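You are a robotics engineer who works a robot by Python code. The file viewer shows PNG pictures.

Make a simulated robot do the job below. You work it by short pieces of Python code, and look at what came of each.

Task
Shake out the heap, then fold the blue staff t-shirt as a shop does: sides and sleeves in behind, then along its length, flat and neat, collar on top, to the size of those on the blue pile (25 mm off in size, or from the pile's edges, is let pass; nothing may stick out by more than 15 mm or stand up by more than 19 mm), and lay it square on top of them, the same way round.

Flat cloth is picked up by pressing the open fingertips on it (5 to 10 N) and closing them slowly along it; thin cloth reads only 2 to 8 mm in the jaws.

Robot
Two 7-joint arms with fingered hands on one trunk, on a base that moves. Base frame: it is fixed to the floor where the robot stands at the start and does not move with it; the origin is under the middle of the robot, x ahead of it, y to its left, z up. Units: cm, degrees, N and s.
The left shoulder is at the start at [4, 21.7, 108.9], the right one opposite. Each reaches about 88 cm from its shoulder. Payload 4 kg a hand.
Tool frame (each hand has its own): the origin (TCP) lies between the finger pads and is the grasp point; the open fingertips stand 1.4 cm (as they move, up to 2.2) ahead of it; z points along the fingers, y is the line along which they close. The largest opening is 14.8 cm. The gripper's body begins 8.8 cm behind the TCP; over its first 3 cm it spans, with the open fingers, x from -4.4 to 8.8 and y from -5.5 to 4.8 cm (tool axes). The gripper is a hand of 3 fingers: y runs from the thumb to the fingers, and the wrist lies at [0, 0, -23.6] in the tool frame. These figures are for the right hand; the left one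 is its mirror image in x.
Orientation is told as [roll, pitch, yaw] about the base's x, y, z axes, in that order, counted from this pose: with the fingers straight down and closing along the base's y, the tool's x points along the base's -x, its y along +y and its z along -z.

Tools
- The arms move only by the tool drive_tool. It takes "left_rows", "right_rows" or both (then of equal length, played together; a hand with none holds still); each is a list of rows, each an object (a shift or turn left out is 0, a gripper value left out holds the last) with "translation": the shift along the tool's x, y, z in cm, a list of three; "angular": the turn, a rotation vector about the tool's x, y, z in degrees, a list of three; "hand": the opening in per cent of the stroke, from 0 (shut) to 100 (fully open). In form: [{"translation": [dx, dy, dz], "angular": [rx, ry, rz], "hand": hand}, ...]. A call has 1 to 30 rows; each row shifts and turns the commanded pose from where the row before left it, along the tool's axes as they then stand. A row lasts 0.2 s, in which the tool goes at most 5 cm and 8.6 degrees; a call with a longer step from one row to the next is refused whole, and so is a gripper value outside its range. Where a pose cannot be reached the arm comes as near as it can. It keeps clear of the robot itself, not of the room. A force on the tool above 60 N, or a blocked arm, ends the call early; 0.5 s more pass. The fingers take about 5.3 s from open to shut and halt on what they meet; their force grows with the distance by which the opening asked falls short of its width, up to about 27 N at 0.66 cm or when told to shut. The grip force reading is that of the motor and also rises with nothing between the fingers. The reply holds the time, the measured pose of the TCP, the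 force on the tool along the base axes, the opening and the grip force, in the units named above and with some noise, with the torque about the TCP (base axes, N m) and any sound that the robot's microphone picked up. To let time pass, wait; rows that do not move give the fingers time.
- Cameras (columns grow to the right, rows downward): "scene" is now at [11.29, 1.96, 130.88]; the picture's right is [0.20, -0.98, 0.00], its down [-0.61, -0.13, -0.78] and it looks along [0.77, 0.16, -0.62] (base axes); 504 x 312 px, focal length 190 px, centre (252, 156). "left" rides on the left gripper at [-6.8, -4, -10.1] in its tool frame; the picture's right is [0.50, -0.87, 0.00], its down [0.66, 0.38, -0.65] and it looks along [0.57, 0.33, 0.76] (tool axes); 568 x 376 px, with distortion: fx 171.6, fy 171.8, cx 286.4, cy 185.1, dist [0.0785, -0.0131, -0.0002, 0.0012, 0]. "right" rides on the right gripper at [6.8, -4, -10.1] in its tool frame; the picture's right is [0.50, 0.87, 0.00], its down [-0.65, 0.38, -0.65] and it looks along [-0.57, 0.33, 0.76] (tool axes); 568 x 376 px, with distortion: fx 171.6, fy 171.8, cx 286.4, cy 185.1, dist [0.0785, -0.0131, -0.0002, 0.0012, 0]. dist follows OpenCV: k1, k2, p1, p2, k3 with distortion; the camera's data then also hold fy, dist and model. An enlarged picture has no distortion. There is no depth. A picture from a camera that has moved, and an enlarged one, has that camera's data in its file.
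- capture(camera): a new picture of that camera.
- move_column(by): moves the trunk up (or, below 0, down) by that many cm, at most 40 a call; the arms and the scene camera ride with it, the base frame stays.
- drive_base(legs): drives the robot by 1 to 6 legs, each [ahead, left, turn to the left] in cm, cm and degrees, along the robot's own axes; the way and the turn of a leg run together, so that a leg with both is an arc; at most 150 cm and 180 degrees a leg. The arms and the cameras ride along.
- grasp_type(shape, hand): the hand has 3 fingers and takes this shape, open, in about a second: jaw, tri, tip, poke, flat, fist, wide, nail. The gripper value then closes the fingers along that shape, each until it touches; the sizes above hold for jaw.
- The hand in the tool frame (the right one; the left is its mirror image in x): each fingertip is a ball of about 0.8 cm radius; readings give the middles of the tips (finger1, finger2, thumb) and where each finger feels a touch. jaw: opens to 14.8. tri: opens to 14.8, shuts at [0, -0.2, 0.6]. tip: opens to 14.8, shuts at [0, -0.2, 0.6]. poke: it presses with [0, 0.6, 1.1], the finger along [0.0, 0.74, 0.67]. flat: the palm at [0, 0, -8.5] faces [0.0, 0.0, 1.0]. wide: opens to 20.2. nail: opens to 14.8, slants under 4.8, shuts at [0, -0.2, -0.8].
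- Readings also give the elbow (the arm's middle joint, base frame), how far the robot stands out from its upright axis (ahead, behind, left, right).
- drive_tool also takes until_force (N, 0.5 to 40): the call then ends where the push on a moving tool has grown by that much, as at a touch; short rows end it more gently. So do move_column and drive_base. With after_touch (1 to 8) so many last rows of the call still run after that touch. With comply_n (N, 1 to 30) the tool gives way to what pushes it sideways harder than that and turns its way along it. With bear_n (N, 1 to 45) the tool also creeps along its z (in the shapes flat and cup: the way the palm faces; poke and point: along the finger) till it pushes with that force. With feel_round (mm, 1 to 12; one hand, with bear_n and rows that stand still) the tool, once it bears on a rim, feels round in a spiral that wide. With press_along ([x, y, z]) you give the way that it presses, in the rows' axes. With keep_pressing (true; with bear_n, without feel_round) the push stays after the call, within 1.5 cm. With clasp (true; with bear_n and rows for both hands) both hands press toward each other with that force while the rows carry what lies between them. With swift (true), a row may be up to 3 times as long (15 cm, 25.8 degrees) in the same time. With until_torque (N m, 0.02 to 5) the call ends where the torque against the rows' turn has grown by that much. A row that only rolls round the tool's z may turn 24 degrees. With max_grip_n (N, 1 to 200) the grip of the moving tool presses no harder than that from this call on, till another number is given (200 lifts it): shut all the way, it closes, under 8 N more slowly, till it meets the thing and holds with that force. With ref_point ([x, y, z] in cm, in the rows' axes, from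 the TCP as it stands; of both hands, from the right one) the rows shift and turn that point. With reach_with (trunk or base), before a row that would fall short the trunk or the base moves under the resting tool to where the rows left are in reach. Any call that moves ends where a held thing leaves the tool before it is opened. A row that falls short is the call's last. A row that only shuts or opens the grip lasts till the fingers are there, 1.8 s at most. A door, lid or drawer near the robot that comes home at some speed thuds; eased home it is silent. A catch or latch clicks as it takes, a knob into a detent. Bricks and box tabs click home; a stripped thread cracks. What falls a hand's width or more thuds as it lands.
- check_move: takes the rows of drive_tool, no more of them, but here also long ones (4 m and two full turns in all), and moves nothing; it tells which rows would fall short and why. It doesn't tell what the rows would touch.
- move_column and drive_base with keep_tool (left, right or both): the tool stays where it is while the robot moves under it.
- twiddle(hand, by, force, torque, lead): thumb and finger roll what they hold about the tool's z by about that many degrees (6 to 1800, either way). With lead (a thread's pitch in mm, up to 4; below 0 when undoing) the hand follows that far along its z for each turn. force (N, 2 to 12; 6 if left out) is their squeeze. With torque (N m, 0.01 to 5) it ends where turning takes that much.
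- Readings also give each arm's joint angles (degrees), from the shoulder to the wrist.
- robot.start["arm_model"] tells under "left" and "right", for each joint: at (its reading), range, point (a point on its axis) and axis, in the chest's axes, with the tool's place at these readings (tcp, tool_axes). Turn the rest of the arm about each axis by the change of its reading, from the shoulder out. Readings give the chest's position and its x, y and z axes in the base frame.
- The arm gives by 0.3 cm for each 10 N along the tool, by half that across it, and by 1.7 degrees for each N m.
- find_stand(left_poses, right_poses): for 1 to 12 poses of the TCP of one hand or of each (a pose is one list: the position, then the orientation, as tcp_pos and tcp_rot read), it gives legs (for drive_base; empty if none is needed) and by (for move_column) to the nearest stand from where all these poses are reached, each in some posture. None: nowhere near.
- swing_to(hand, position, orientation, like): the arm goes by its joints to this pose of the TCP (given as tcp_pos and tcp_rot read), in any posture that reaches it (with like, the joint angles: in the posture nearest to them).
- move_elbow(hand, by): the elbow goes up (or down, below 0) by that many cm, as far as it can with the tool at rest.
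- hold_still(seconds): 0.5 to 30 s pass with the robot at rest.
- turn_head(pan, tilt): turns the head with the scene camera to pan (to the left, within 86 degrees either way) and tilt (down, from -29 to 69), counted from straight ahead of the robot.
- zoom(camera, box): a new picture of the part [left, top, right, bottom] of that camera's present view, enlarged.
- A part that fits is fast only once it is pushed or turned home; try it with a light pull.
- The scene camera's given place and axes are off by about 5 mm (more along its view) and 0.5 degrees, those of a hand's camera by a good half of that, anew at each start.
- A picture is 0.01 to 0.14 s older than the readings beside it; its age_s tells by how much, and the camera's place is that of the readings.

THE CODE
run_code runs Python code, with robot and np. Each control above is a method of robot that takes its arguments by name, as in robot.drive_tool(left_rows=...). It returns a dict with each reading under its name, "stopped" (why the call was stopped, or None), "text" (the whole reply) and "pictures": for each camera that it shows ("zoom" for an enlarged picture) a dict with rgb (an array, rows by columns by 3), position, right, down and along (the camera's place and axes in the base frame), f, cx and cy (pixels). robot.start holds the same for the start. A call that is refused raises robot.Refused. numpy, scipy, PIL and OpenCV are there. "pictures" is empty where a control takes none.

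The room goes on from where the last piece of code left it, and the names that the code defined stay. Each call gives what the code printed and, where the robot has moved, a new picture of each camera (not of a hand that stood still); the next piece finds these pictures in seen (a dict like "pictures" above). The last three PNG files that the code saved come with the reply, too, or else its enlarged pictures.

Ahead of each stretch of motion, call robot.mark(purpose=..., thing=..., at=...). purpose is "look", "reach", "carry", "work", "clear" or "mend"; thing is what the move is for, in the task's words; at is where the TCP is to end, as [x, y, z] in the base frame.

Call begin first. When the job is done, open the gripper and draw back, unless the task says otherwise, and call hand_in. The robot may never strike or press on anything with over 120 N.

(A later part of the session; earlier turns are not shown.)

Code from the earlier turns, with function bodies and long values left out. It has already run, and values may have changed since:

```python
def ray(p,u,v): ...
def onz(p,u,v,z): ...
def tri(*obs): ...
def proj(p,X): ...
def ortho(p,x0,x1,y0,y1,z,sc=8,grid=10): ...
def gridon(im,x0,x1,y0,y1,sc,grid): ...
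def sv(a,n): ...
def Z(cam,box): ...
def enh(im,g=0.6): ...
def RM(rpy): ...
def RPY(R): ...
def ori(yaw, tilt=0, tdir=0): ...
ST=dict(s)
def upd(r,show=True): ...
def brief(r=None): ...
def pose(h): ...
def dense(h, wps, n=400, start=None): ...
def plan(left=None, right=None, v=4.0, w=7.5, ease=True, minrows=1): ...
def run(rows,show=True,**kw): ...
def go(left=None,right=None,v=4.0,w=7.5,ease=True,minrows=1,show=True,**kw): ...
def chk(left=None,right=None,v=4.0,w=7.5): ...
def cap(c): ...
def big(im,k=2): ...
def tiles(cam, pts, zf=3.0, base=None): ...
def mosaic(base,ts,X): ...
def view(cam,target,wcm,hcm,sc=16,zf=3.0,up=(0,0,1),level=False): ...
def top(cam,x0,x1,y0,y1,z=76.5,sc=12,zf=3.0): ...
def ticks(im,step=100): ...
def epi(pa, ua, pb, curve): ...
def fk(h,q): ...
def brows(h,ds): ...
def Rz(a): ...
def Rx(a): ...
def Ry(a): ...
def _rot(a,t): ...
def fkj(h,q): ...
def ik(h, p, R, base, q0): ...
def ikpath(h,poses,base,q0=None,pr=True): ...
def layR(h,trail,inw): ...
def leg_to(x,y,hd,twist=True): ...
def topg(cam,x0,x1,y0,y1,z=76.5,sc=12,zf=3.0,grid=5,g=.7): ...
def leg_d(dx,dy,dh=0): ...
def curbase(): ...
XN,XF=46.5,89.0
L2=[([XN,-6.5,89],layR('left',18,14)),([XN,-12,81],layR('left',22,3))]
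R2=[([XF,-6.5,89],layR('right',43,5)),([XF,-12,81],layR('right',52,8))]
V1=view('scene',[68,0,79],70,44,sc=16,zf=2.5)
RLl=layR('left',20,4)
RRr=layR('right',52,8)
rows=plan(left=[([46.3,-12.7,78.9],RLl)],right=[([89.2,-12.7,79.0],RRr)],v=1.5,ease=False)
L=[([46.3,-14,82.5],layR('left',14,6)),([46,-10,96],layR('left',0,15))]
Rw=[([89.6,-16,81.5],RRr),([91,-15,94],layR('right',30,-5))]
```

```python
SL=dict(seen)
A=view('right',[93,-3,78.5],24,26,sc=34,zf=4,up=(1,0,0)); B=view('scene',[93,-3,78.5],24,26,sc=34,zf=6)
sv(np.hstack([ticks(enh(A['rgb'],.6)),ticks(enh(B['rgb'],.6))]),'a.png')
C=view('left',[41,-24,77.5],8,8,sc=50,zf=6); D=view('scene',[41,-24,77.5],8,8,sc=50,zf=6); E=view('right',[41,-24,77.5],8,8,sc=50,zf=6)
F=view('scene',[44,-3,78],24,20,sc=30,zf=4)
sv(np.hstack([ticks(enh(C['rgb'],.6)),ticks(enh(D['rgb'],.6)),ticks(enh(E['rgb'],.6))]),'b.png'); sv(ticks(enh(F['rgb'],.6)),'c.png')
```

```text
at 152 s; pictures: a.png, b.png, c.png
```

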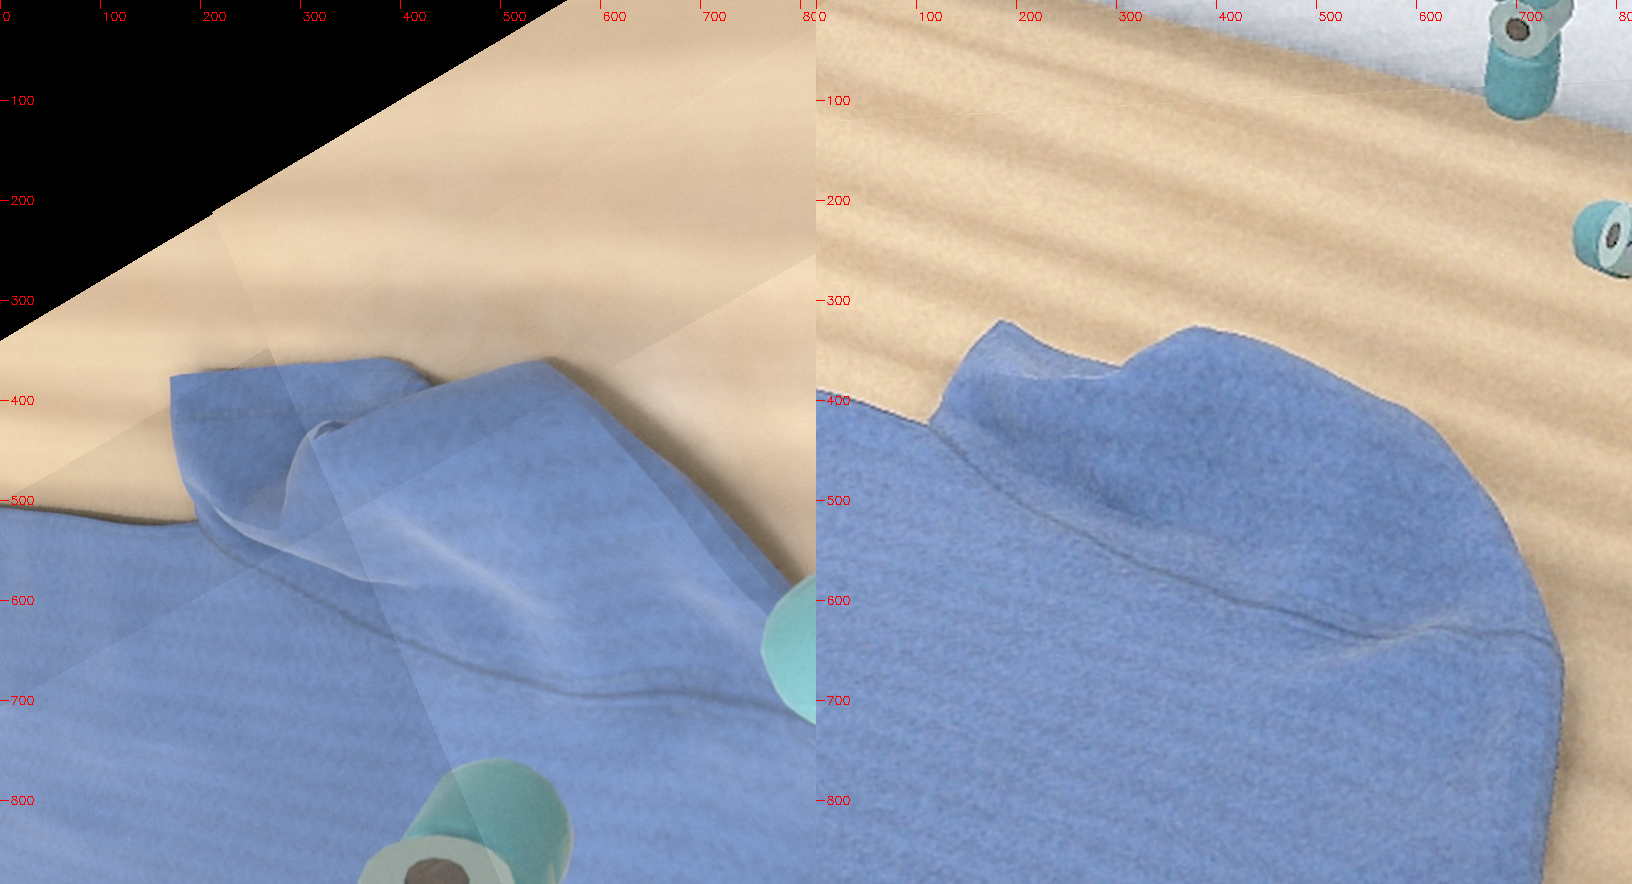

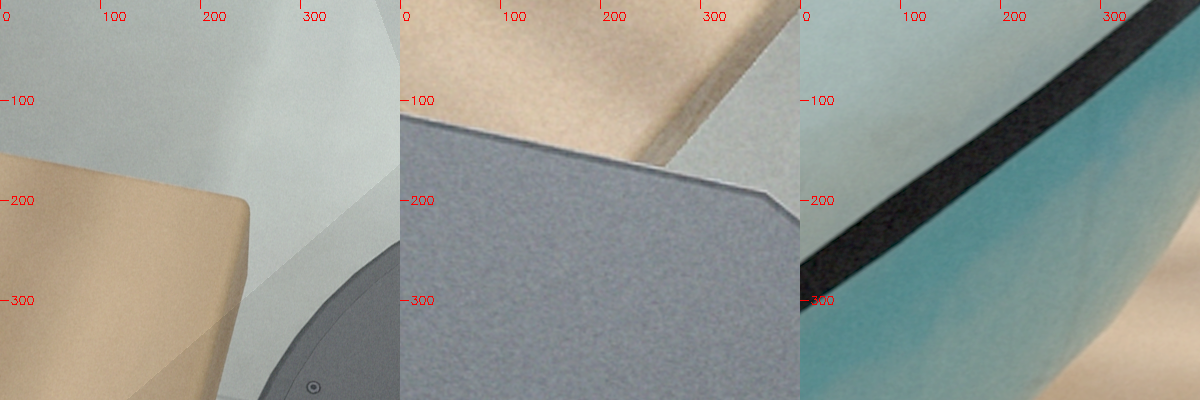

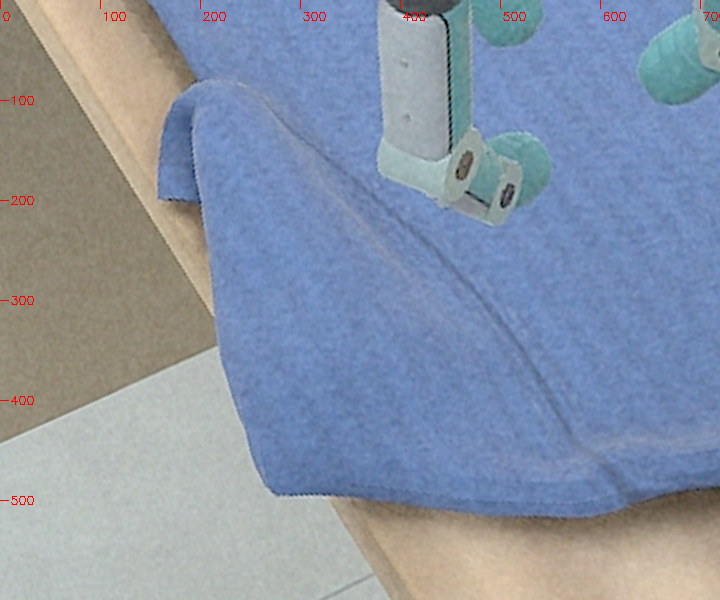

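```python
ZT=77.6
def b2w(p,z=None):
    bx,by,bh=ST['robot x, y, heading']; return Rz(bh)@np.array(p,float)+[bx,by,0]
hd=ST['robot x, y, heading'][2]
L=[(b2w([38,28,100]),Rz(hd)@ori(90,10,0),28)]
Rw=[(b2w([36,-28,100]),Rz(hd)@ori(90,25,0),35)]
r=chk(left=L,right=Rw)
robot.mark(purpose='reach',thing="blue staff t-shirt's near side and sleeve",at=[42,48,100])
if 'every row' in r['text']:
    go(left=L,right=Rw)
    upd(robot.drive_base(legs=[leg_to(6,20,0)]))
    upd(robot.turn_head(pan=0,tilt=45),False)
```

```text
14 rows: right hand would fall short: row 12, 13, 14 (row 12: joint 4 at its end (1 is at the shoulder); short by 0.6 cm and 0.0 degrees; the last pose is in reach with the trunk moved by -5.0 cm; with reach_with the robot looks for a place from which the rows are in reach)
left fingertips at the last pose, as now bent (base frame): [[-2.8, 0.0, 98.9], [1.6, -1.3, 98.9], [0.4, 3.1, 99.6]]
right fingertips at the last pose, as now bent (base frame): [[55.2, -17.8, 98.9], [50.7, -16.6, 98.9], [53.9, -13.8, 100.5]]
at 152 s; pictures: scene
```

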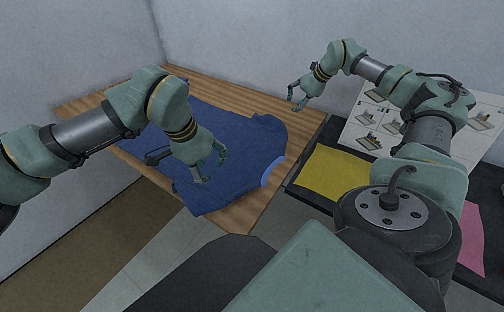

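```python
L=[(b2w([40,28,100]),Rz(hd)@ori(90,8,0),28)]
Rw=[(b2w([41,-29,100]),Rz(hd)@ori(90,15,0),35)]
r=chk(left=L,right=Rw)
if 'every row' in r['text']:
    go(left=L,right=Rw)
    upd(robot.drive_base(legs=[leg_to(4,20,0)]))
    upd(robot.turn_head(pan=0,tilt=45),False)
```

```text
14 rows: every row is in reach
left fingertips at the last pose, as now bent (base frame): [[-2.3, 1.9, 98.9], [2.1, 0.6, 99.0], [0.9, 5.0, 99.5]]
right fingertips at the last pose, as now bent (base frame): [[57.4, -13.4, 99.1], [53.0, -12.2, 99.1], [56.2, -9.2, 100.1]]
t 156.2 stopped: None base [16.59, -43.52, 74.6] chest z 111.95
  left [0.23, 2.41, 99.76] [-8.1, 0.5, 164.8] F [0.1, -0.3, 0.0] gap 4.1 gf 0.1 q [106, 62, -86, 128, -120, 118, 27]
  right [55.44, -11.75, 100.01] [-15.0, 0.0, 165.1] F [0.6, -0.6, -0.7] gap 5.09 gf 0.1 q [86, 61, -61, 131, -138, 133, 17]
t 160.5 stopped: None base [3.93, 19.48, -0.1] chest z 111.95
  left [43.91, 47.81, 99.72] [-8.1, 0.3, 90.5] F [-0.1, -0.5, 0.4] gap 4.1 gf 0.0 q [106, 62, -86, 128, -120, 118, 27]
  right [45.23, -9.23, 100.0] [-15.0, 0.0, 90.7] F [-0.2, -0.2, -0.2] gap 5.09 gf 0.0 q [86, 61, -61, 130, -138, 133, 17]
at 162 s; pictures: scene, right, left
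```

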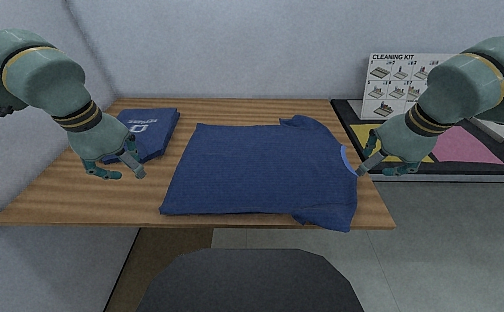

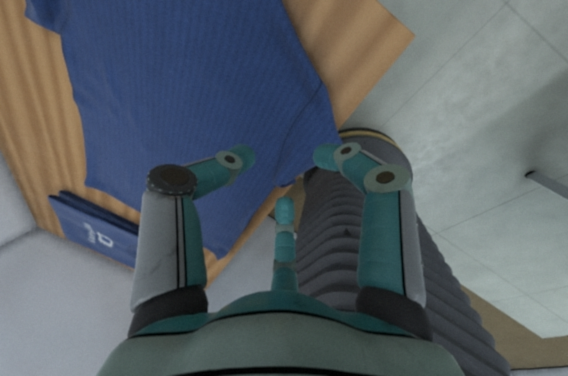

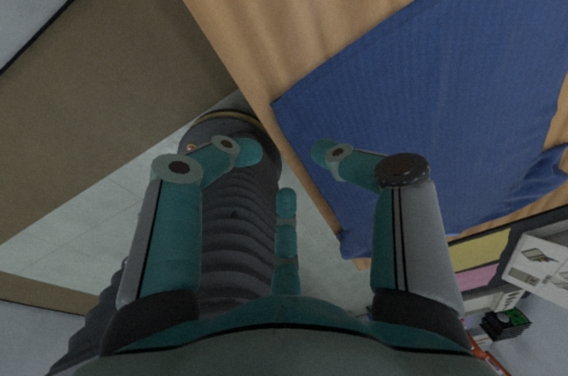

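```python
sv(topg('scene',32,104,-28,60,z=78.0,sc=14,zf=3),'a.png')
sv(topg('right',32,104,-28,60,z=78.0,sc=14,zf=2.5),'b.png')
sv(topg('left',32,104,-28,60,z=78.0,sc=14,zf=2.5),'c.png')
```

```text
at 162 s; pictures: a.png, b.png, c.png
```

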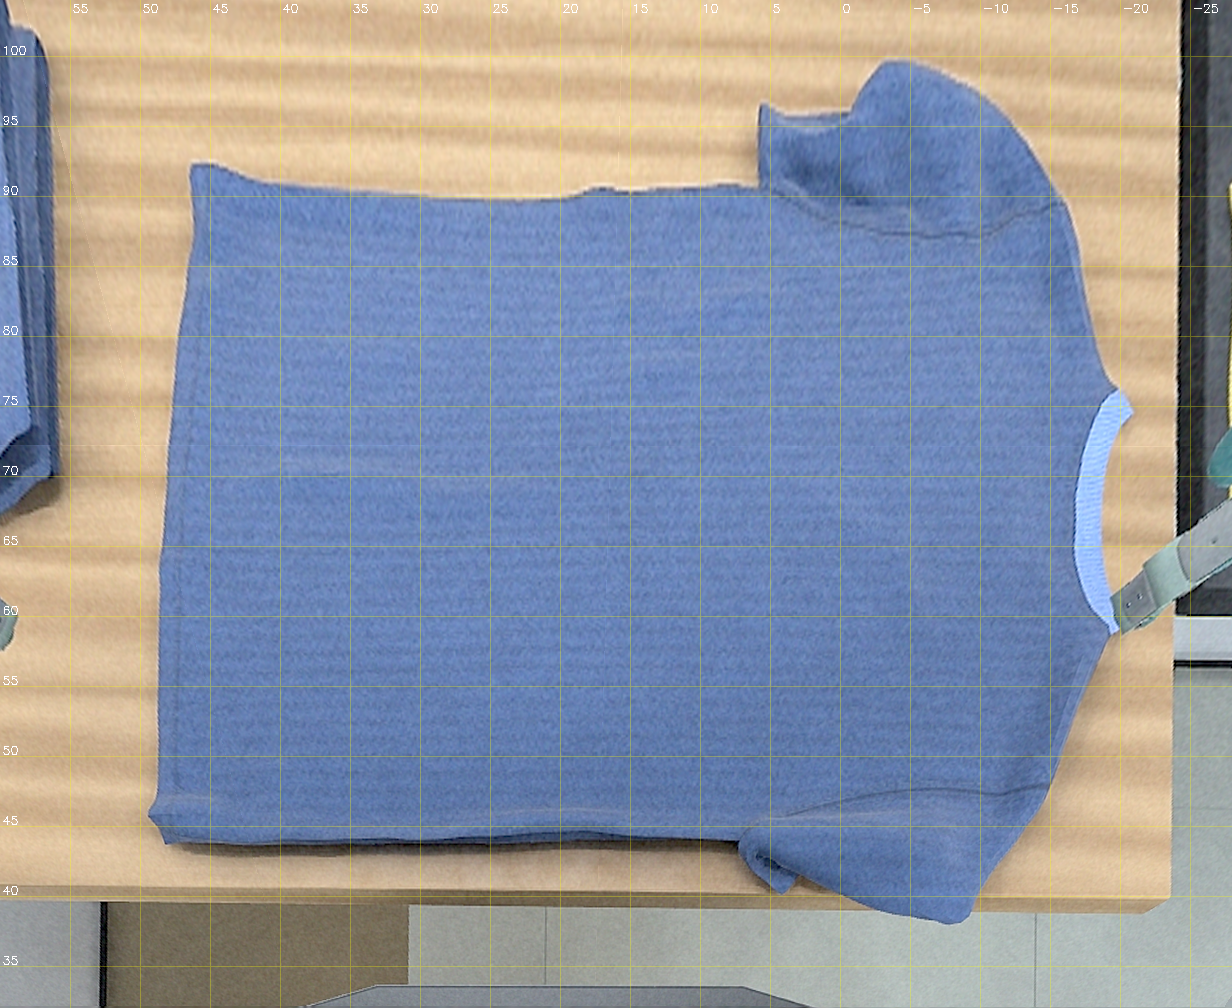

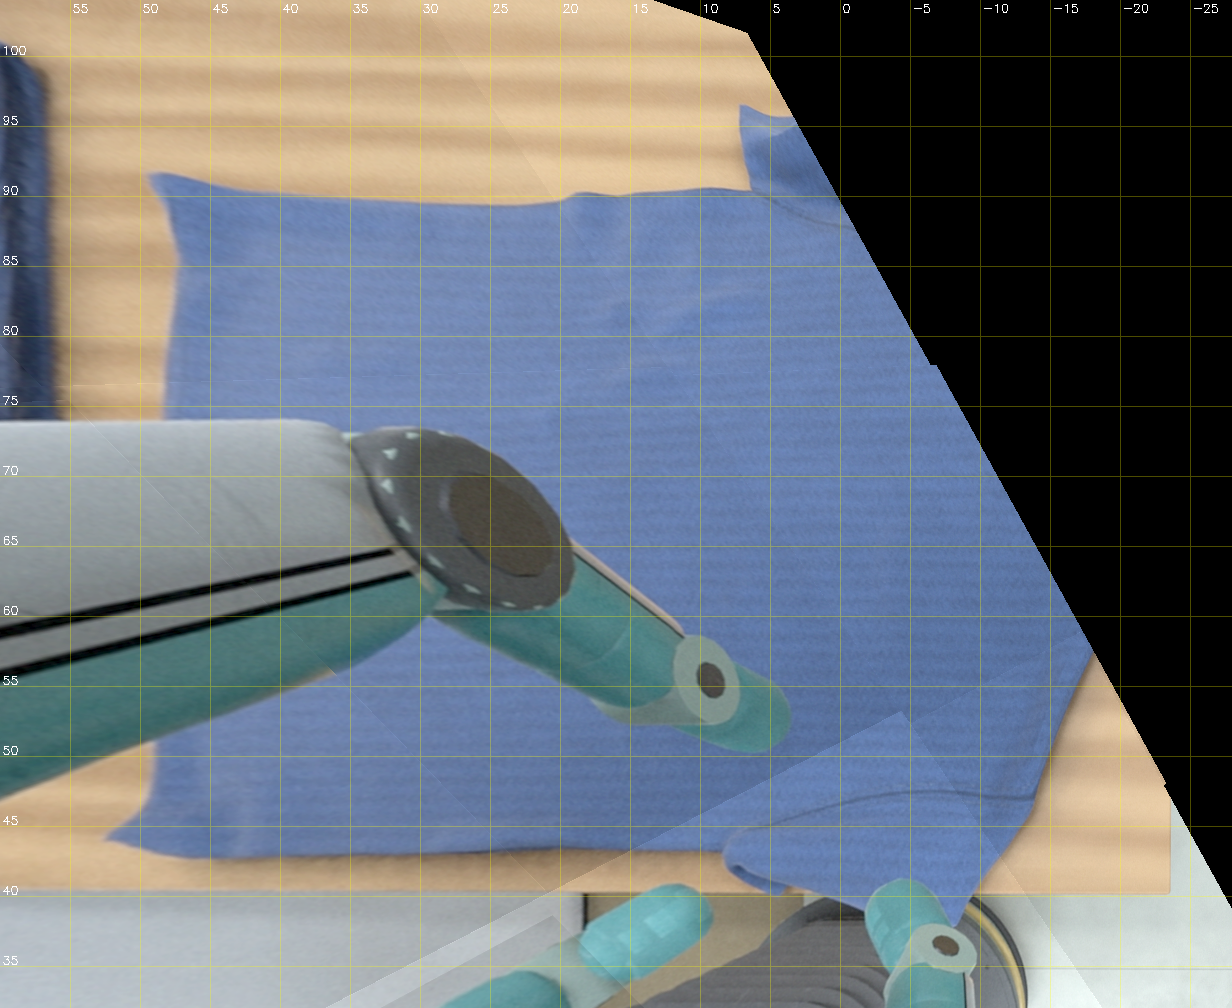

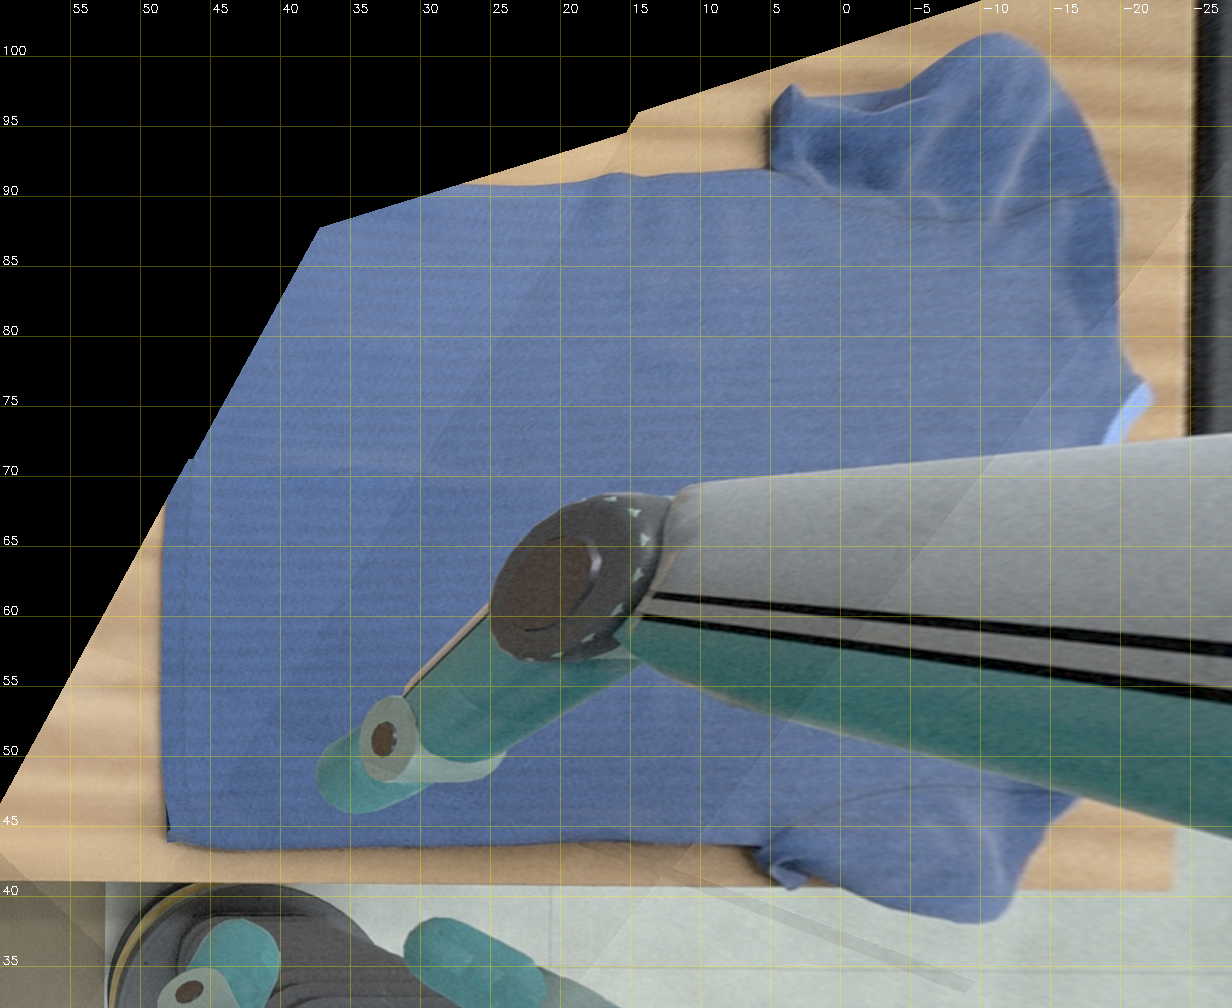

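```python
A=view('left',[44,46,78.5],12,12,sc=45,zf=6); B=view('scene',[44,46,78.5],12,12,sc=45,zf=6); C=view('right',[44,46,78.5],12,12,sc=45,zf=6)
sv(np.hstack([ticks(enh(k['rgb'],.6)) for k in(A,B,C)]),'a.png')
D=view('left',[42,-4,78.5],20,16,sc=28,zf=6); E=view('scene',[42,-4,78.5],20,16,sc=28,zf=6); F=view('right',[42,-4,78.5],20,16,sc=28,zf=4)
sv(np.hstack([ticks(enh(k['rgb'],.6)) for k in(D,E,F)]),'b.png')
```

```text
at 162 s; pictures: a.png, b.png
```

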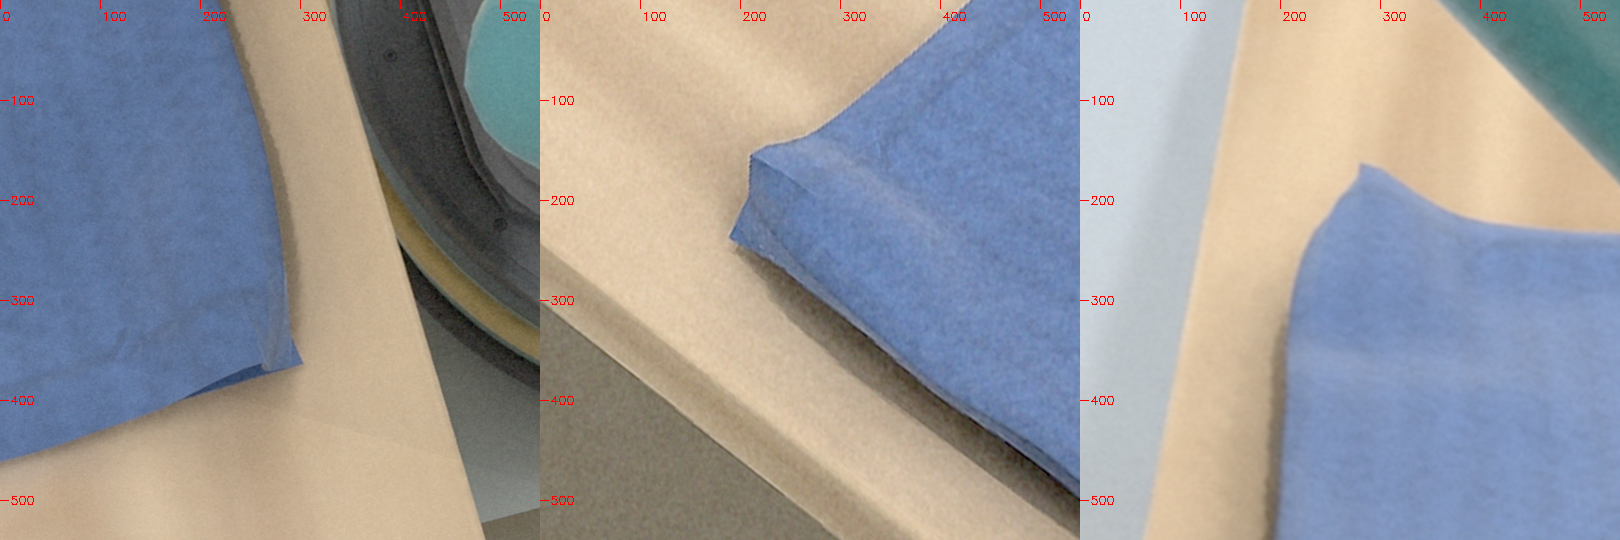

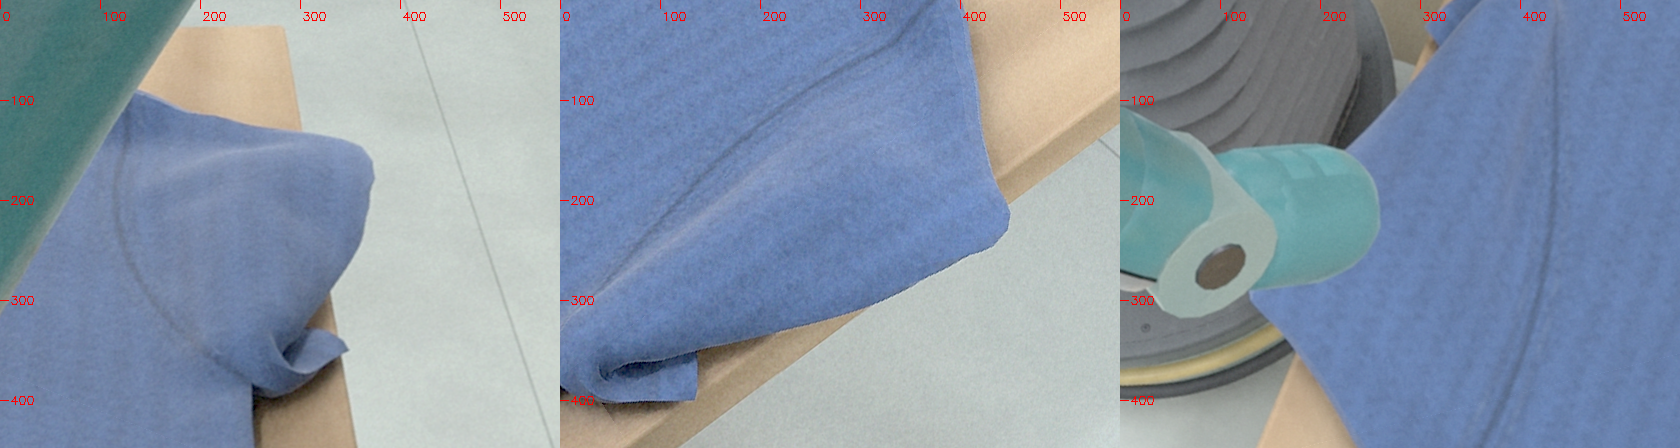

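```python
print('hem top',tri((A,272,370),(B,210,155),(C,281,162)))
print('hem low',tri((A,302,364),(B,189,237)))
print('sleeve',tri((D,370,160),(E,449,212),(F,130,292)))
print('cuff under',tri((D,348,350),(E,136,400)))
print('seam',tri((D,130,95),(E,385,5)))
for uv in [(235,50),(262,150),(280,250)]: print(onz(A,*uv,78.3))
```

```text
hem top (array([44.46, 48.42, 80.02]), [0.19, 0.16, 0.31])
hem low (array([43.79, 48.18, 77.98]), [0.07, 0.07])
sleeve (array([38.18, -8.43, 78.92]), [0.2, 0.23, 0.17])
cuff under (array([40.24,  4.06, 78.04]), [0.2, 0.2])
seam (array([ 47.01, -13.57,  79.14]), [0.35, 0.35])
[43.38 40.58 78.3 ]
[43.42 43.14 78.3 ]
[43.65 45.55 78.3 ]
at 162 s; pictures: none, as the robot has not moved
```

```python
robot.mark(purpose='reach',thing="blue staff t-shirt's near sleeve and hem corner",at=[43.9,45.4,82])
upd(robot.move_column(by=10,keep_tool='both'))
RR=ori(90,38,0); RLh=ori(90,8,0)
L=[([43.7,45.8,88],RLh,33),([43.8,45.4,83],RLh,33),([43.8,45.4,82.5],RLh,33)]
Rw=[([37,-7,88],ori(90,30,0),45),([35.3,-6.3,80.5],RR,45),([37,-6.3,78.9],RR,45)]
r=chk(left=L,right=Rw,v=3)
```

```text
t 164.1 stopped: None base [3.93, 19.49, -0.1] chest z 121.91
  left [43.91, 47.78, 99.65] [-8.1, 0.3, 90.5] F [-0.2, -0.3, 0.5] gap 4.1 gf 0.0 q [92, 63, -90, 132, -129, 106, 35]
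  right [45.16, -9.27, 99.89] [-14.9, 0.0, 90.7] F [-0.5, -0.6, -0.4] gap 5.09 gf 0.0 q [69, 63, -62, 134, -145, 120, 25]
10 rows: right hand would fall short: row 3, 4, 5, 6, 7, 8 (row 3: joint 4 at its end (1 is at the shoulder); short by 2.1 cm and 2.0 degrees; another posture of the arm reaches the last pose; with reach_with the robot looks for a place from which the rows are in reach)
left fingertips at the last pose, as now bent (base frame): [[42.5, 47.9, 81.8], [42.5, 42.9, 81.8], [46.7, 45.4, 82.4]]
right fingertips at the last pose, as now bent (base frame): [[36.1, -9.3, 77.5], [36.1, -3.4, 77.5], [40.1, -6.3, 80.6]]
at 164 s; pictures: scene
```

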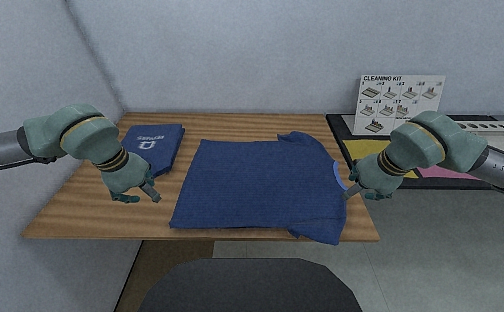

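```python
upd(robot.drive_base(legs=[leg_d(-5.5,0)]))
L=[([42.5,46,88],RLh,33),([43.8,45.4,83.5],RLh,33),([43.8,45.4,82.5],RLh,33)]
Rw=[([36.8,-7,88],ori(90,24,0),45),([35.5,-6.3,80.5],RR,45),([36.8,-6.3,78.9],RR,45)]
r=chk(left=L,right=Rw,v=3)
if 'every row' in r['text']:
    go(left=L,right=Rw,v=3)
    A=view('left',[44,45,79],14,14,sc=40,zf=3,level=True); F=view('right',[40,-6,79],14,14,sc=40,zf=3,level=True); E=view('scene',[40,-6,79],14,14,sc=40,zf=6)
    sv(np.hstack([ticks(enh(k['rgb'],.6)) for k in(A,F,E)]),'a.png')
```

```text
t 165.9 stopped: None base [-1.21, 19.37, 0.2] chest z 121.87
  left [38.68, 47.76, 99.63] [-8.0, 0.4, 90.4] F [-0.8, 0.3, 0.2] gap 4.1 gf 0.2 q [92, 63, -90, 132, -129, 106, 35]
  right [39.98, -9.26, 99.89] [-14.9, 0.0, 90.8] F [-1.0, -0.7, -0.4] gap 5.09 gf 0.0 q [70, 63, -62, 134, -145, 120, 25]
9 rows: right hand would fall short: row 5, 6, 7, 8 (row 5: joint 4, 5 at its end (1 is at the shoulder); short by 1.5 cm and 1.0 degrees; another posture of the arm reaches the last pose; with reach_with the robot looks for a place from which the rows are in reach)
left fingertips at the last pose, as now bent (base frame): [[42.4, 47.9, 81.8], [42.4, 42.9, 81.8], [46.6, 45.4, 82.4]]
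right fingertips at the last pose, as now bent (base frame): [[35.7, -9.3, 77.4], [35.7, -3.3, 77.4], [39.7, -6.3, 80.6]]
at 166 s; pictures: scene, right, left
```

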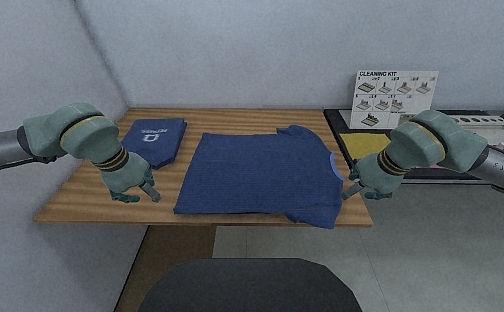

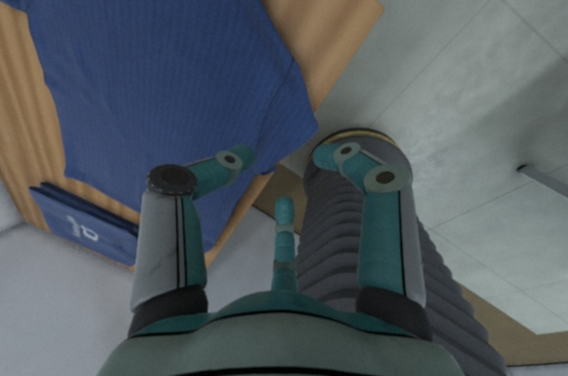

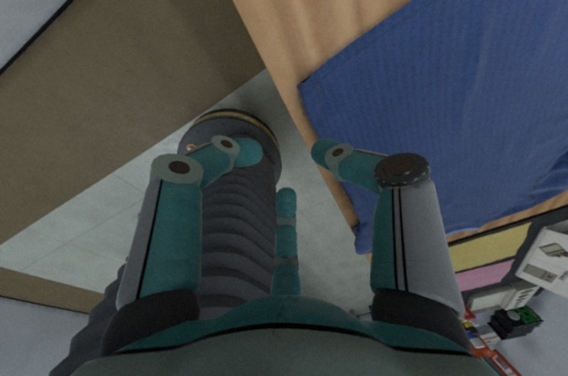

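```python
RR=ori(90,32,0)
Rw=[([37.8,-7,88],ori(90,14,0),45),([36.2,-6.3,81],ori(90,22,0),45),([37.3,-6.3,79.1],RR,45)]
r=chk(left=L,right=Rw,v=3)
if 'every row' in r['text']:
    go(left=L,right=Rw,v=3)
    A=view('left',[44,45,79],14,14,sc=40,zf=3,level=True); F=view('right',[40,-6,79],14,14,sc=40,zf=3,level=True); E=view('scene',[40,-6,79],14,14,sc=40,zf=6)
    sv(np.hstack([ticks(enh(k['rgb'],.6)) for k in(A,F,E)]),'a.png')
```

```text
10 rows: right hand would fall short: row 7, 8, 9, 10 (row 7: joint 5 at its end (1 is at the shoulder); short by 0.8 cm and 1.0 degrees; another posture of the arm reaches the last pose; with reach_with the robot looks for a place from which the rows are in reach)
left fingertips at the last pose, as now bent (base frame): [[42.4, 47.9, 81.8], [42.4, 42.9, 81.8], [46.6, 45.4, 82.4]]
right fingertips at the last pose, as now bent (base frame): [[36.1, -9.3, 77.7], [36.1, -3.3, 77.7], [40.4, -6.3, 80.5]]
at 166 s; pictures: scene
```

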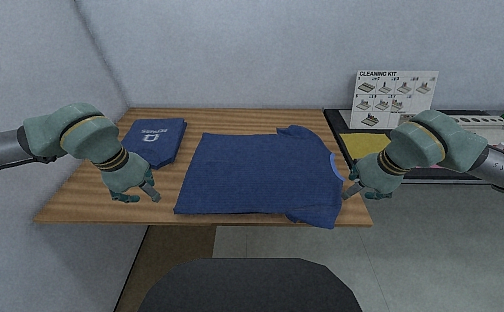

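```python
for yaw,tl,td in [(90,32,-20),(70,32,-20),(90,32,20),(90,25,0),(75,28,-30)]:
    RR=ori(yaw,tl,td)
    Rw=[([37.8,-7,88],ori(yaw,14,td),45),([36.2,-6.3,81],ori(yaw,20,td),45),([37.3,-6.3,79.1],RR,45),([40,-6.3,79.5],RR,45)]
    print(yaw,tl,td,robot.check_move(**plan(right=Rw,v=3))['text'][:200])
```

```text
90 32 -20 right hand would fall short: row 8, 9 (row 8: joint 3, 5 at its end (1 is at the shoulder); short by 1.8 cm and 4.0 degrees; another posture of the arm reaches the last pose; with reach_with the robot
70 32 -20 right hand would fall short: row 8, 9 (row 8: joint 3, 5 at its end (1 is at the shoulder); short by 1.8 cm and 4.0 degrees; another posture of the arm reaches the last pose; with reach_with the robot
90 32 20 right hand would fall short: row 8, 9 (row 8: joint 5 at its end (1 is at the shoulder); short by 0.8 cm and 2.0 degrees; another posture of the arm reaches the last pose; with reach_with the robot lo
90 25 0 right hand would fall short: row 7, 8, 9 (row 7: joint 5 at its end (1 is at the shoulder); short by 0.6 cm and 1.0 degrees; another posture of the arm reaches the last pose; with reach_with the robot
75 28 -30 right hand would fall short: row 8 (row 8: joint 3, 5 at its end (1 is at the shoulder); short by 2.0 cm and 6.0 degrees; another posture of the arm reaches the last pose; with reach_with the robot lo
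at 166 s; pictures: scene
```

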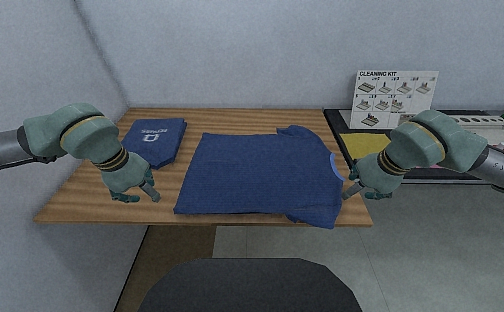

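```python
print(ST['right_elbow'],ST['left_elbow'])
RR=ori(90,32,0)
ikpath('right',[([37.8,-7,88],ori(90,14,0)),([36.2,-6.3,81],ori(90,22,0)),([37.3,-6.3,79.1],RR),([40,-6.3,79.5],RR)],curbase())
for q0 in ([60,90,-90,120,-110,100,40],[80,100,-100,120,-100,110,40]):
    q,_=ikpath('right',[([37.3,-6.3,79.1],RR)],curbase(),q0); print(fkj('right',q)[2][3]+[-1.2,19.4,121.9])
for yaw,tl,td in [(90,18,0),(110,30,40),(120,35,50)]:
    RR=ori(yaw,tl,td)
    Rw=[([37.8,-7,88],ori(yaw,14,td),45),([36.2,-6.3,81],ori(yaw,18,td),45),([37.3,-6.3,79.1],RR,45),([40,-6.3,79.5],RR,45)]
    print(yaw,tl,td,robot.check_move(**plan(right=Rw,v=3))['text'][:200])
```

```text
[20.7, -33.5, 116.7] [21.7, 72.5, 122.6]
r [37.8 -7.  88. ] err 0.0 reach 31.6 clear 11.6 [  56   60  -74  134 -158  106   38]
r [36.2 -6.3 81. ] err 6.9 reach 30.8 clear 7.4 [  76   56 -120  136 -161   83   73]
r [37.3 -6.3 79.1] err 16.6 reach 28.7 clear 3.7 [  89   42 -144  140 -161   88  101]
r [40.  -6.3 79.5] err 15.2 reach 31.1 clear 6.0 [  90   44 -144  135 -161   81   99]
r [37.3 -6.3 79.1] err 17.0 reach 28.7 clear 3.8 [  89   43 -144  140 -161   88  100]
[ 30.24 -25.92 119.03]
r [37.3 -6.3 79.1] err 16.7 reach 28.7 clear 3.7 [  89   42 -144  140 -161   88  101]
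[ 30.46 -25.66 119.12]
90 18 0 right hand would fall short: row 8 (row 8: joint 5 at its end (1 is at the shoulder); short by 1.7 cm and 1.0 degrees; another posture of the arm reaches the last pose; with reach_with the robot looks
110 30 40 every row is in reach
right fingertips at the last pose, as now bent (base frame): [[39.8, -9.3, 77.8], [37.6, -3.8, 78.8], [43.0, -5.2, 80.7]]
120 35 50 every row is in reach
right fingertips at the last pose, as now bent (base frame): [[40.4, -9.1, 77.6], [37.2, -4.2, 78.8], [42.7, -4.8, 80.9]]
at 166 s; pictures: scene
```

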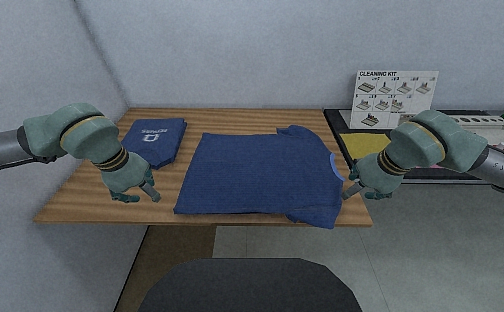

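```python
for td in (30,35,40,45):
    RR=ori(102,32,td)
    Rw=[([37.8,-7.5,88],ori(100,16,td),40),([36.2,-7.2,81],ori(102,24,td),40),([37.3,-7,79.1],RR,40)]
    t=robot.check_move(**plan(right=Rw+[([39.6,-6.6,79.0],RR,40)],v=3))['text']; print(td,t[:260])
    if 'every row' in t: break
if 'every row' in t:
    go(left=L,right=Rw,v=3)
    A=view('left',[44,45,79],14,14,sc=40,zf=3,level=True); F=view('right',[40,-6,79],14,14,sc=40,zf=3,level=True); E=view('scene',[40,-6,79],14,14,sc=40,zf=6)
    sv(np.hstack([ticks(enh(k['rgb'],.6)) for k in(A,F,E)]),'a.png')
```

```text
30 every row is in reach
right fingertips at the last pose, as now bent (base frame): [[39.1, -9.5, 77.2], [37.6, -3.8, 78.2], [42.7, -6.0, 80.3]]
t 168.6 stopped: None base [-1.21, 19.37, 0.2] chest z 121.85
  left [43.65, 45.37, 82.56] [-7.8, -0.2, 90.0] F [0.2, -0.1, 1.1] gap 4.81 gf 0.2 q [70, 52, -94, 114, -143, 88, 40]
  right [37.16, -7.05, 79.16] [-30.7, -9.4, 104.6] F [-1.1, -1.2, -1.3] gap 5.8 gf 0.0 q [16, 66, -53, 128, -164, 61, 35]
at 169 s; pictures: scene, right, left, a.png
```

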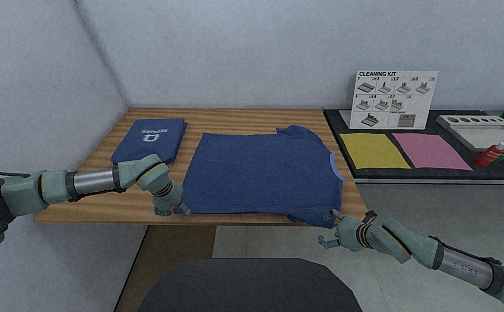

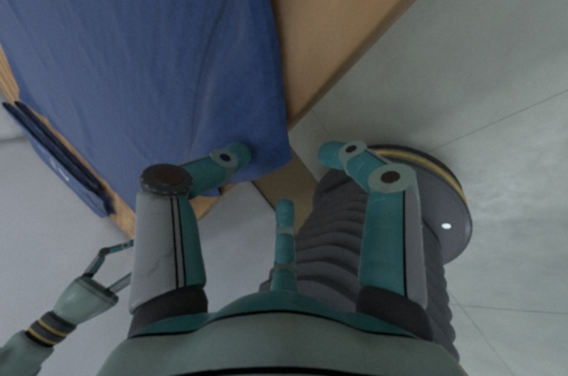

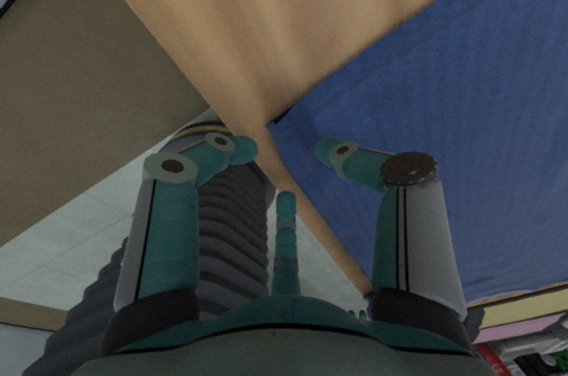

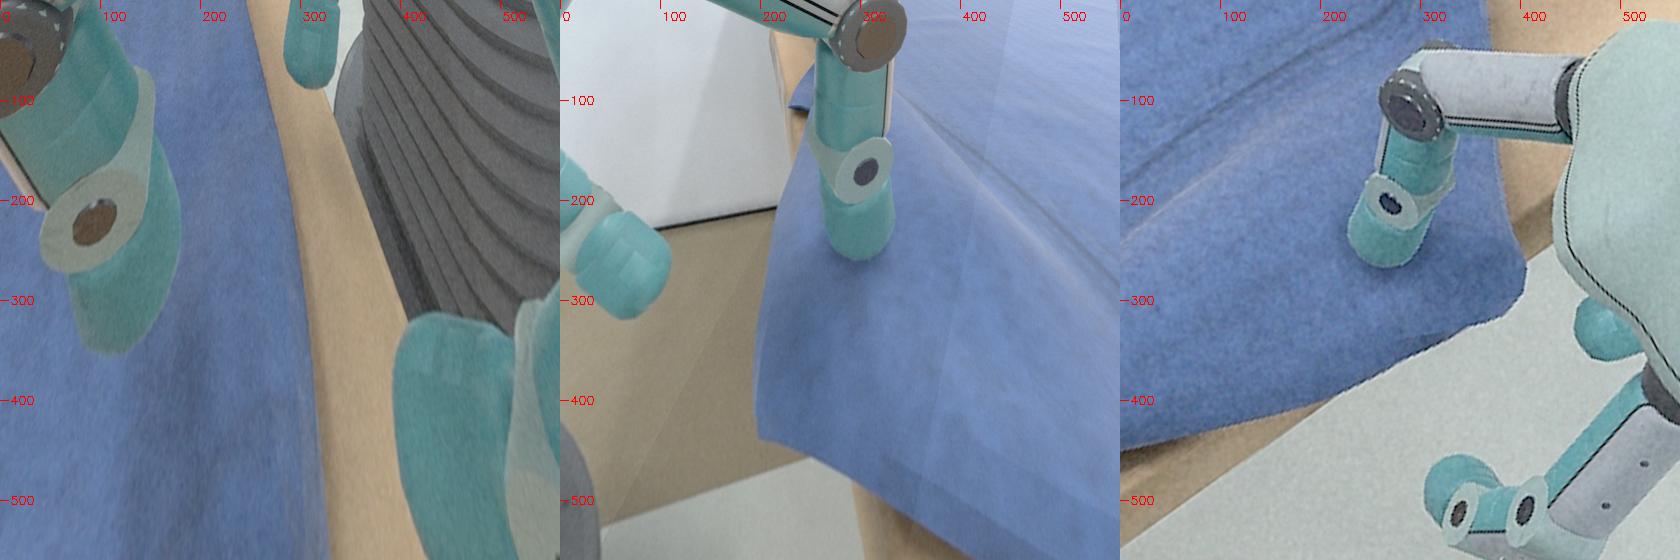

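```python
rows=plan(left=[([43.9,45.4,79.9],RLh)],right=[([39.7,-6.6,79.1],RR)],v=1.2,ease=False)
run(rows)
rows=plan(right=[([40.0,-6.5,79.6],RR,15)],v=1.2,ease=False); rows['right_rows']+=[{'hand':0},{'hand':0}]
run(rows); print(ST['right_fingertips'])
r=upd(robot.drive_tool(left_rows=[{},{},{},{},{}],bear_n=6)); print(ST['left_fingertips'])
```

```text
t 169.7 stopped: None base [-1.21, 19.37, 0.2] chest z 121.84
  left [43.98, 45.4, 79.93] [-8.2, 0.3, 90.0] F [-0.2, -0.2, 0.9] gap 4.81 gf 0.2 q [67, 51, -94, 111, -144, 84, 41]
  right [39.68, -6.6, 79.06] [-30.7, -9.4, 104.6] F [-1.0, -2.0, -1.9] gap 5.8 gf 0.0 q [20, 63, -53, 125, -161, 62, 32]
t 173.4 stopped: None base [-1.21, 19.37, 0.2] chest z 121.84
  left [43.95, 45.36, 79.94] [-8.3, 0.3, 90.0] F [-0.5, -0.6, 0.6] gap 4.81 gf 0.0 q [67, 51, -94, 111, -144, 84, 41]
  right [39.78, -6.54, 79.55] [-30.4, -9.4, 104.5] F [-5.5, -3.0, -2.1] gap 0.31 gf 26.7 q [21, 63, -53, 125, -160, 64, 31]
[[0.47, 0.97, 0.81], [-1.1, 0.5, 0.59], [-0.05, -0.96, 0.52]]
t 175.0 stopped: None base [-1.21, 19.37, 0.2] chest z 121.85
  left [43.94, 45.4, 79.74] [-8.1, 0.2, 90.1] F [-0.9, 0.4, 6.1] gap 4.88 gf 0.0 q [67, 51, -94, 110, -144, 84, 41]
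  right [39.77, -6.53, 79.57] [-30.4, -9.4, 104.5] F [-5.6, -2.8, -1.8] gap 0.31 gf 27.1 q [21, 63, -53, 125, -160, 64, 31]
[[-2.79, 1.61, 0.58], [2.78, 1.59, 0.7], [0.04, -3.19, 0.63]]
at 175 s; pictures: scene, right, left
```

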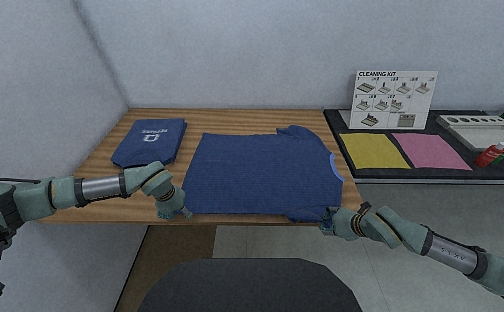

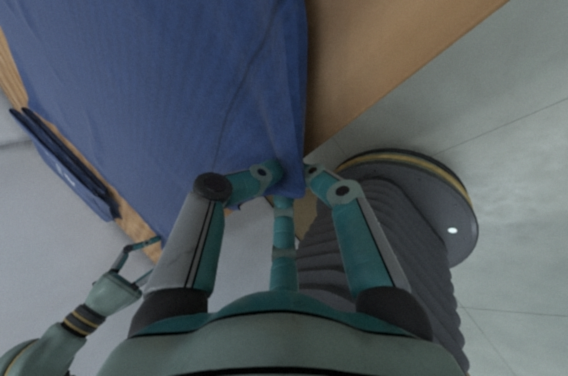

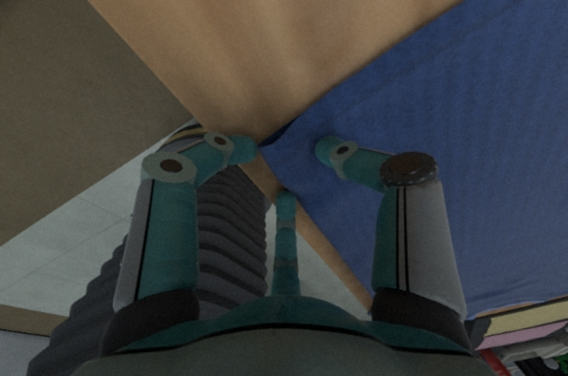

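```python
r=upd(robot.drive_tool(left_rows=[{'hand':22},{'hand':12},{'hand':0},{'hand':0}],bear_n=6)); print(ST['left_fingertips'])
A=Z('left',[200,90,380,220]); F=Z('right',[200,100,380,230]); 
sv(np.hstack([enh(k['rgb'],.55) for k in(A,F)]),'a.png')
```

```text
t 178.6 stopped: None base [-1.21, 19.36, 0.2] chest z 121.84
  left [44.14, 45.35, 79.23] [-8.5, 0.4, 90.0] F [1.1, -0.8, 4.9] gap 1.42 gf 26.8 q [66, 51, -94, 110, -144, 83, 41]
  right [39.77, -6.53, 79.57] [-30.4, -9.4, 104.5] F [-5.5, -2.2, -2.1] gap 0.31 gf 26.8 q [21, 63, -53, 125, -160, 64, 31]
[[-0.77, 0.52, 0.26], [0.72, 0.56, 0.26], [0.02, -0.79, 0.22]]
at 179 s; pictures: scene, left, a.png
```

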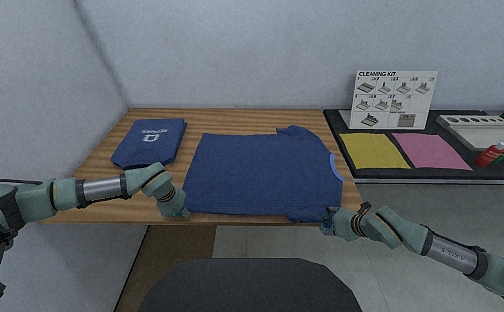

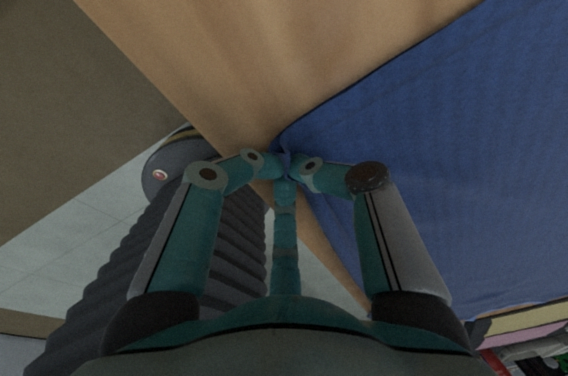

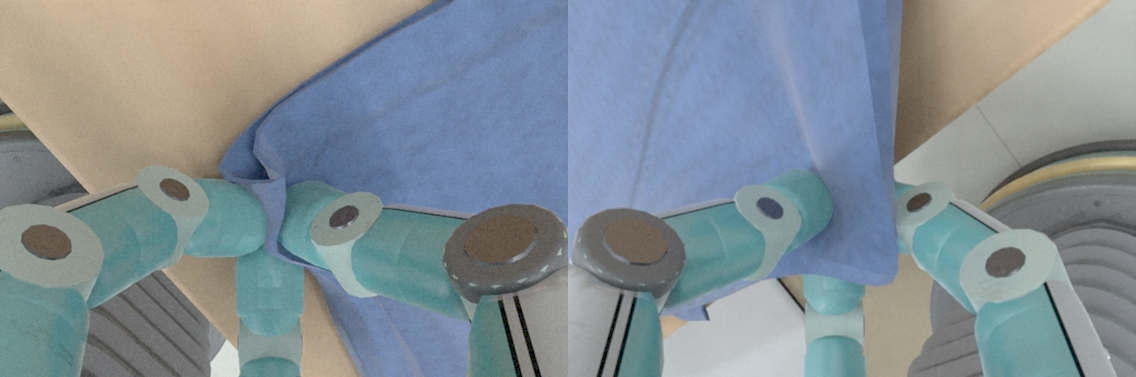

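```python
robot.mark(purpose='work',thing='blue staff t-shirt: fold the near side and sleeve in',at=[47.8,45.5,84])
L=[([45.3,45.4,81.8],ori(90,4,0)),([47.8,45.5,84],ori(90,-2,0))]
Rw=[([41,-6.6,84.5],ori(100,22,30)),([45.8,-6.7,90.5],ori(96,10,30))]
r=chk(left=L,right=Rw,v=2)
go(left=L,right=Rw,v=2)
A=view('left',[49,45,81],16,14,sc=36,zf=3,level=True); F=view('right',[48,-5,85],26,22,sc=23,zf=2,level=True)
sv(np.hstack([ticks(enh(k['rgb'][:504],.6)) for k in(A,F)]),'a.png')
E=view('scene',[50,18,82],76,30,sc=15,zf=3); sv(ticks(enh(E['rgb'],.6)),'b.png')
```

```text
8 rows: every row is in reach
left fingertips at the last pose, as now bent (base frame): [[47.3, 46.3, 83.5], [47.2, 44.7, 83.4], [48.6, 45.5, 83.4]]
right fingertips at the last pose, as now bent (base frame): [[45.2, -7.2, 89.6], [45.4, -5.6, 90.0], [47.0, -6.5, 90.3]]
t 180.8 stopped: None base [-1.21, 19.37, 0.2] chest z 121.84
  left [47.71, 45.55, 83.73] [2.3, -0.1, 90.0] F [-0.7, -0.7, 0.0] gap 1.42 gf 27.6 q [75, 45, -94, 96, -128, 93, 24]
  right [45.93, -6.66, 90.58] [-9.6, -4.1, 96.5] F [-0.2, -0.4, -1.3] gap 0.25 gf 12.8 q [58, 53, -61, 115, -146, 109, 14]
at 182 s; pictures: scene, right, left, a.png, b.png
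```

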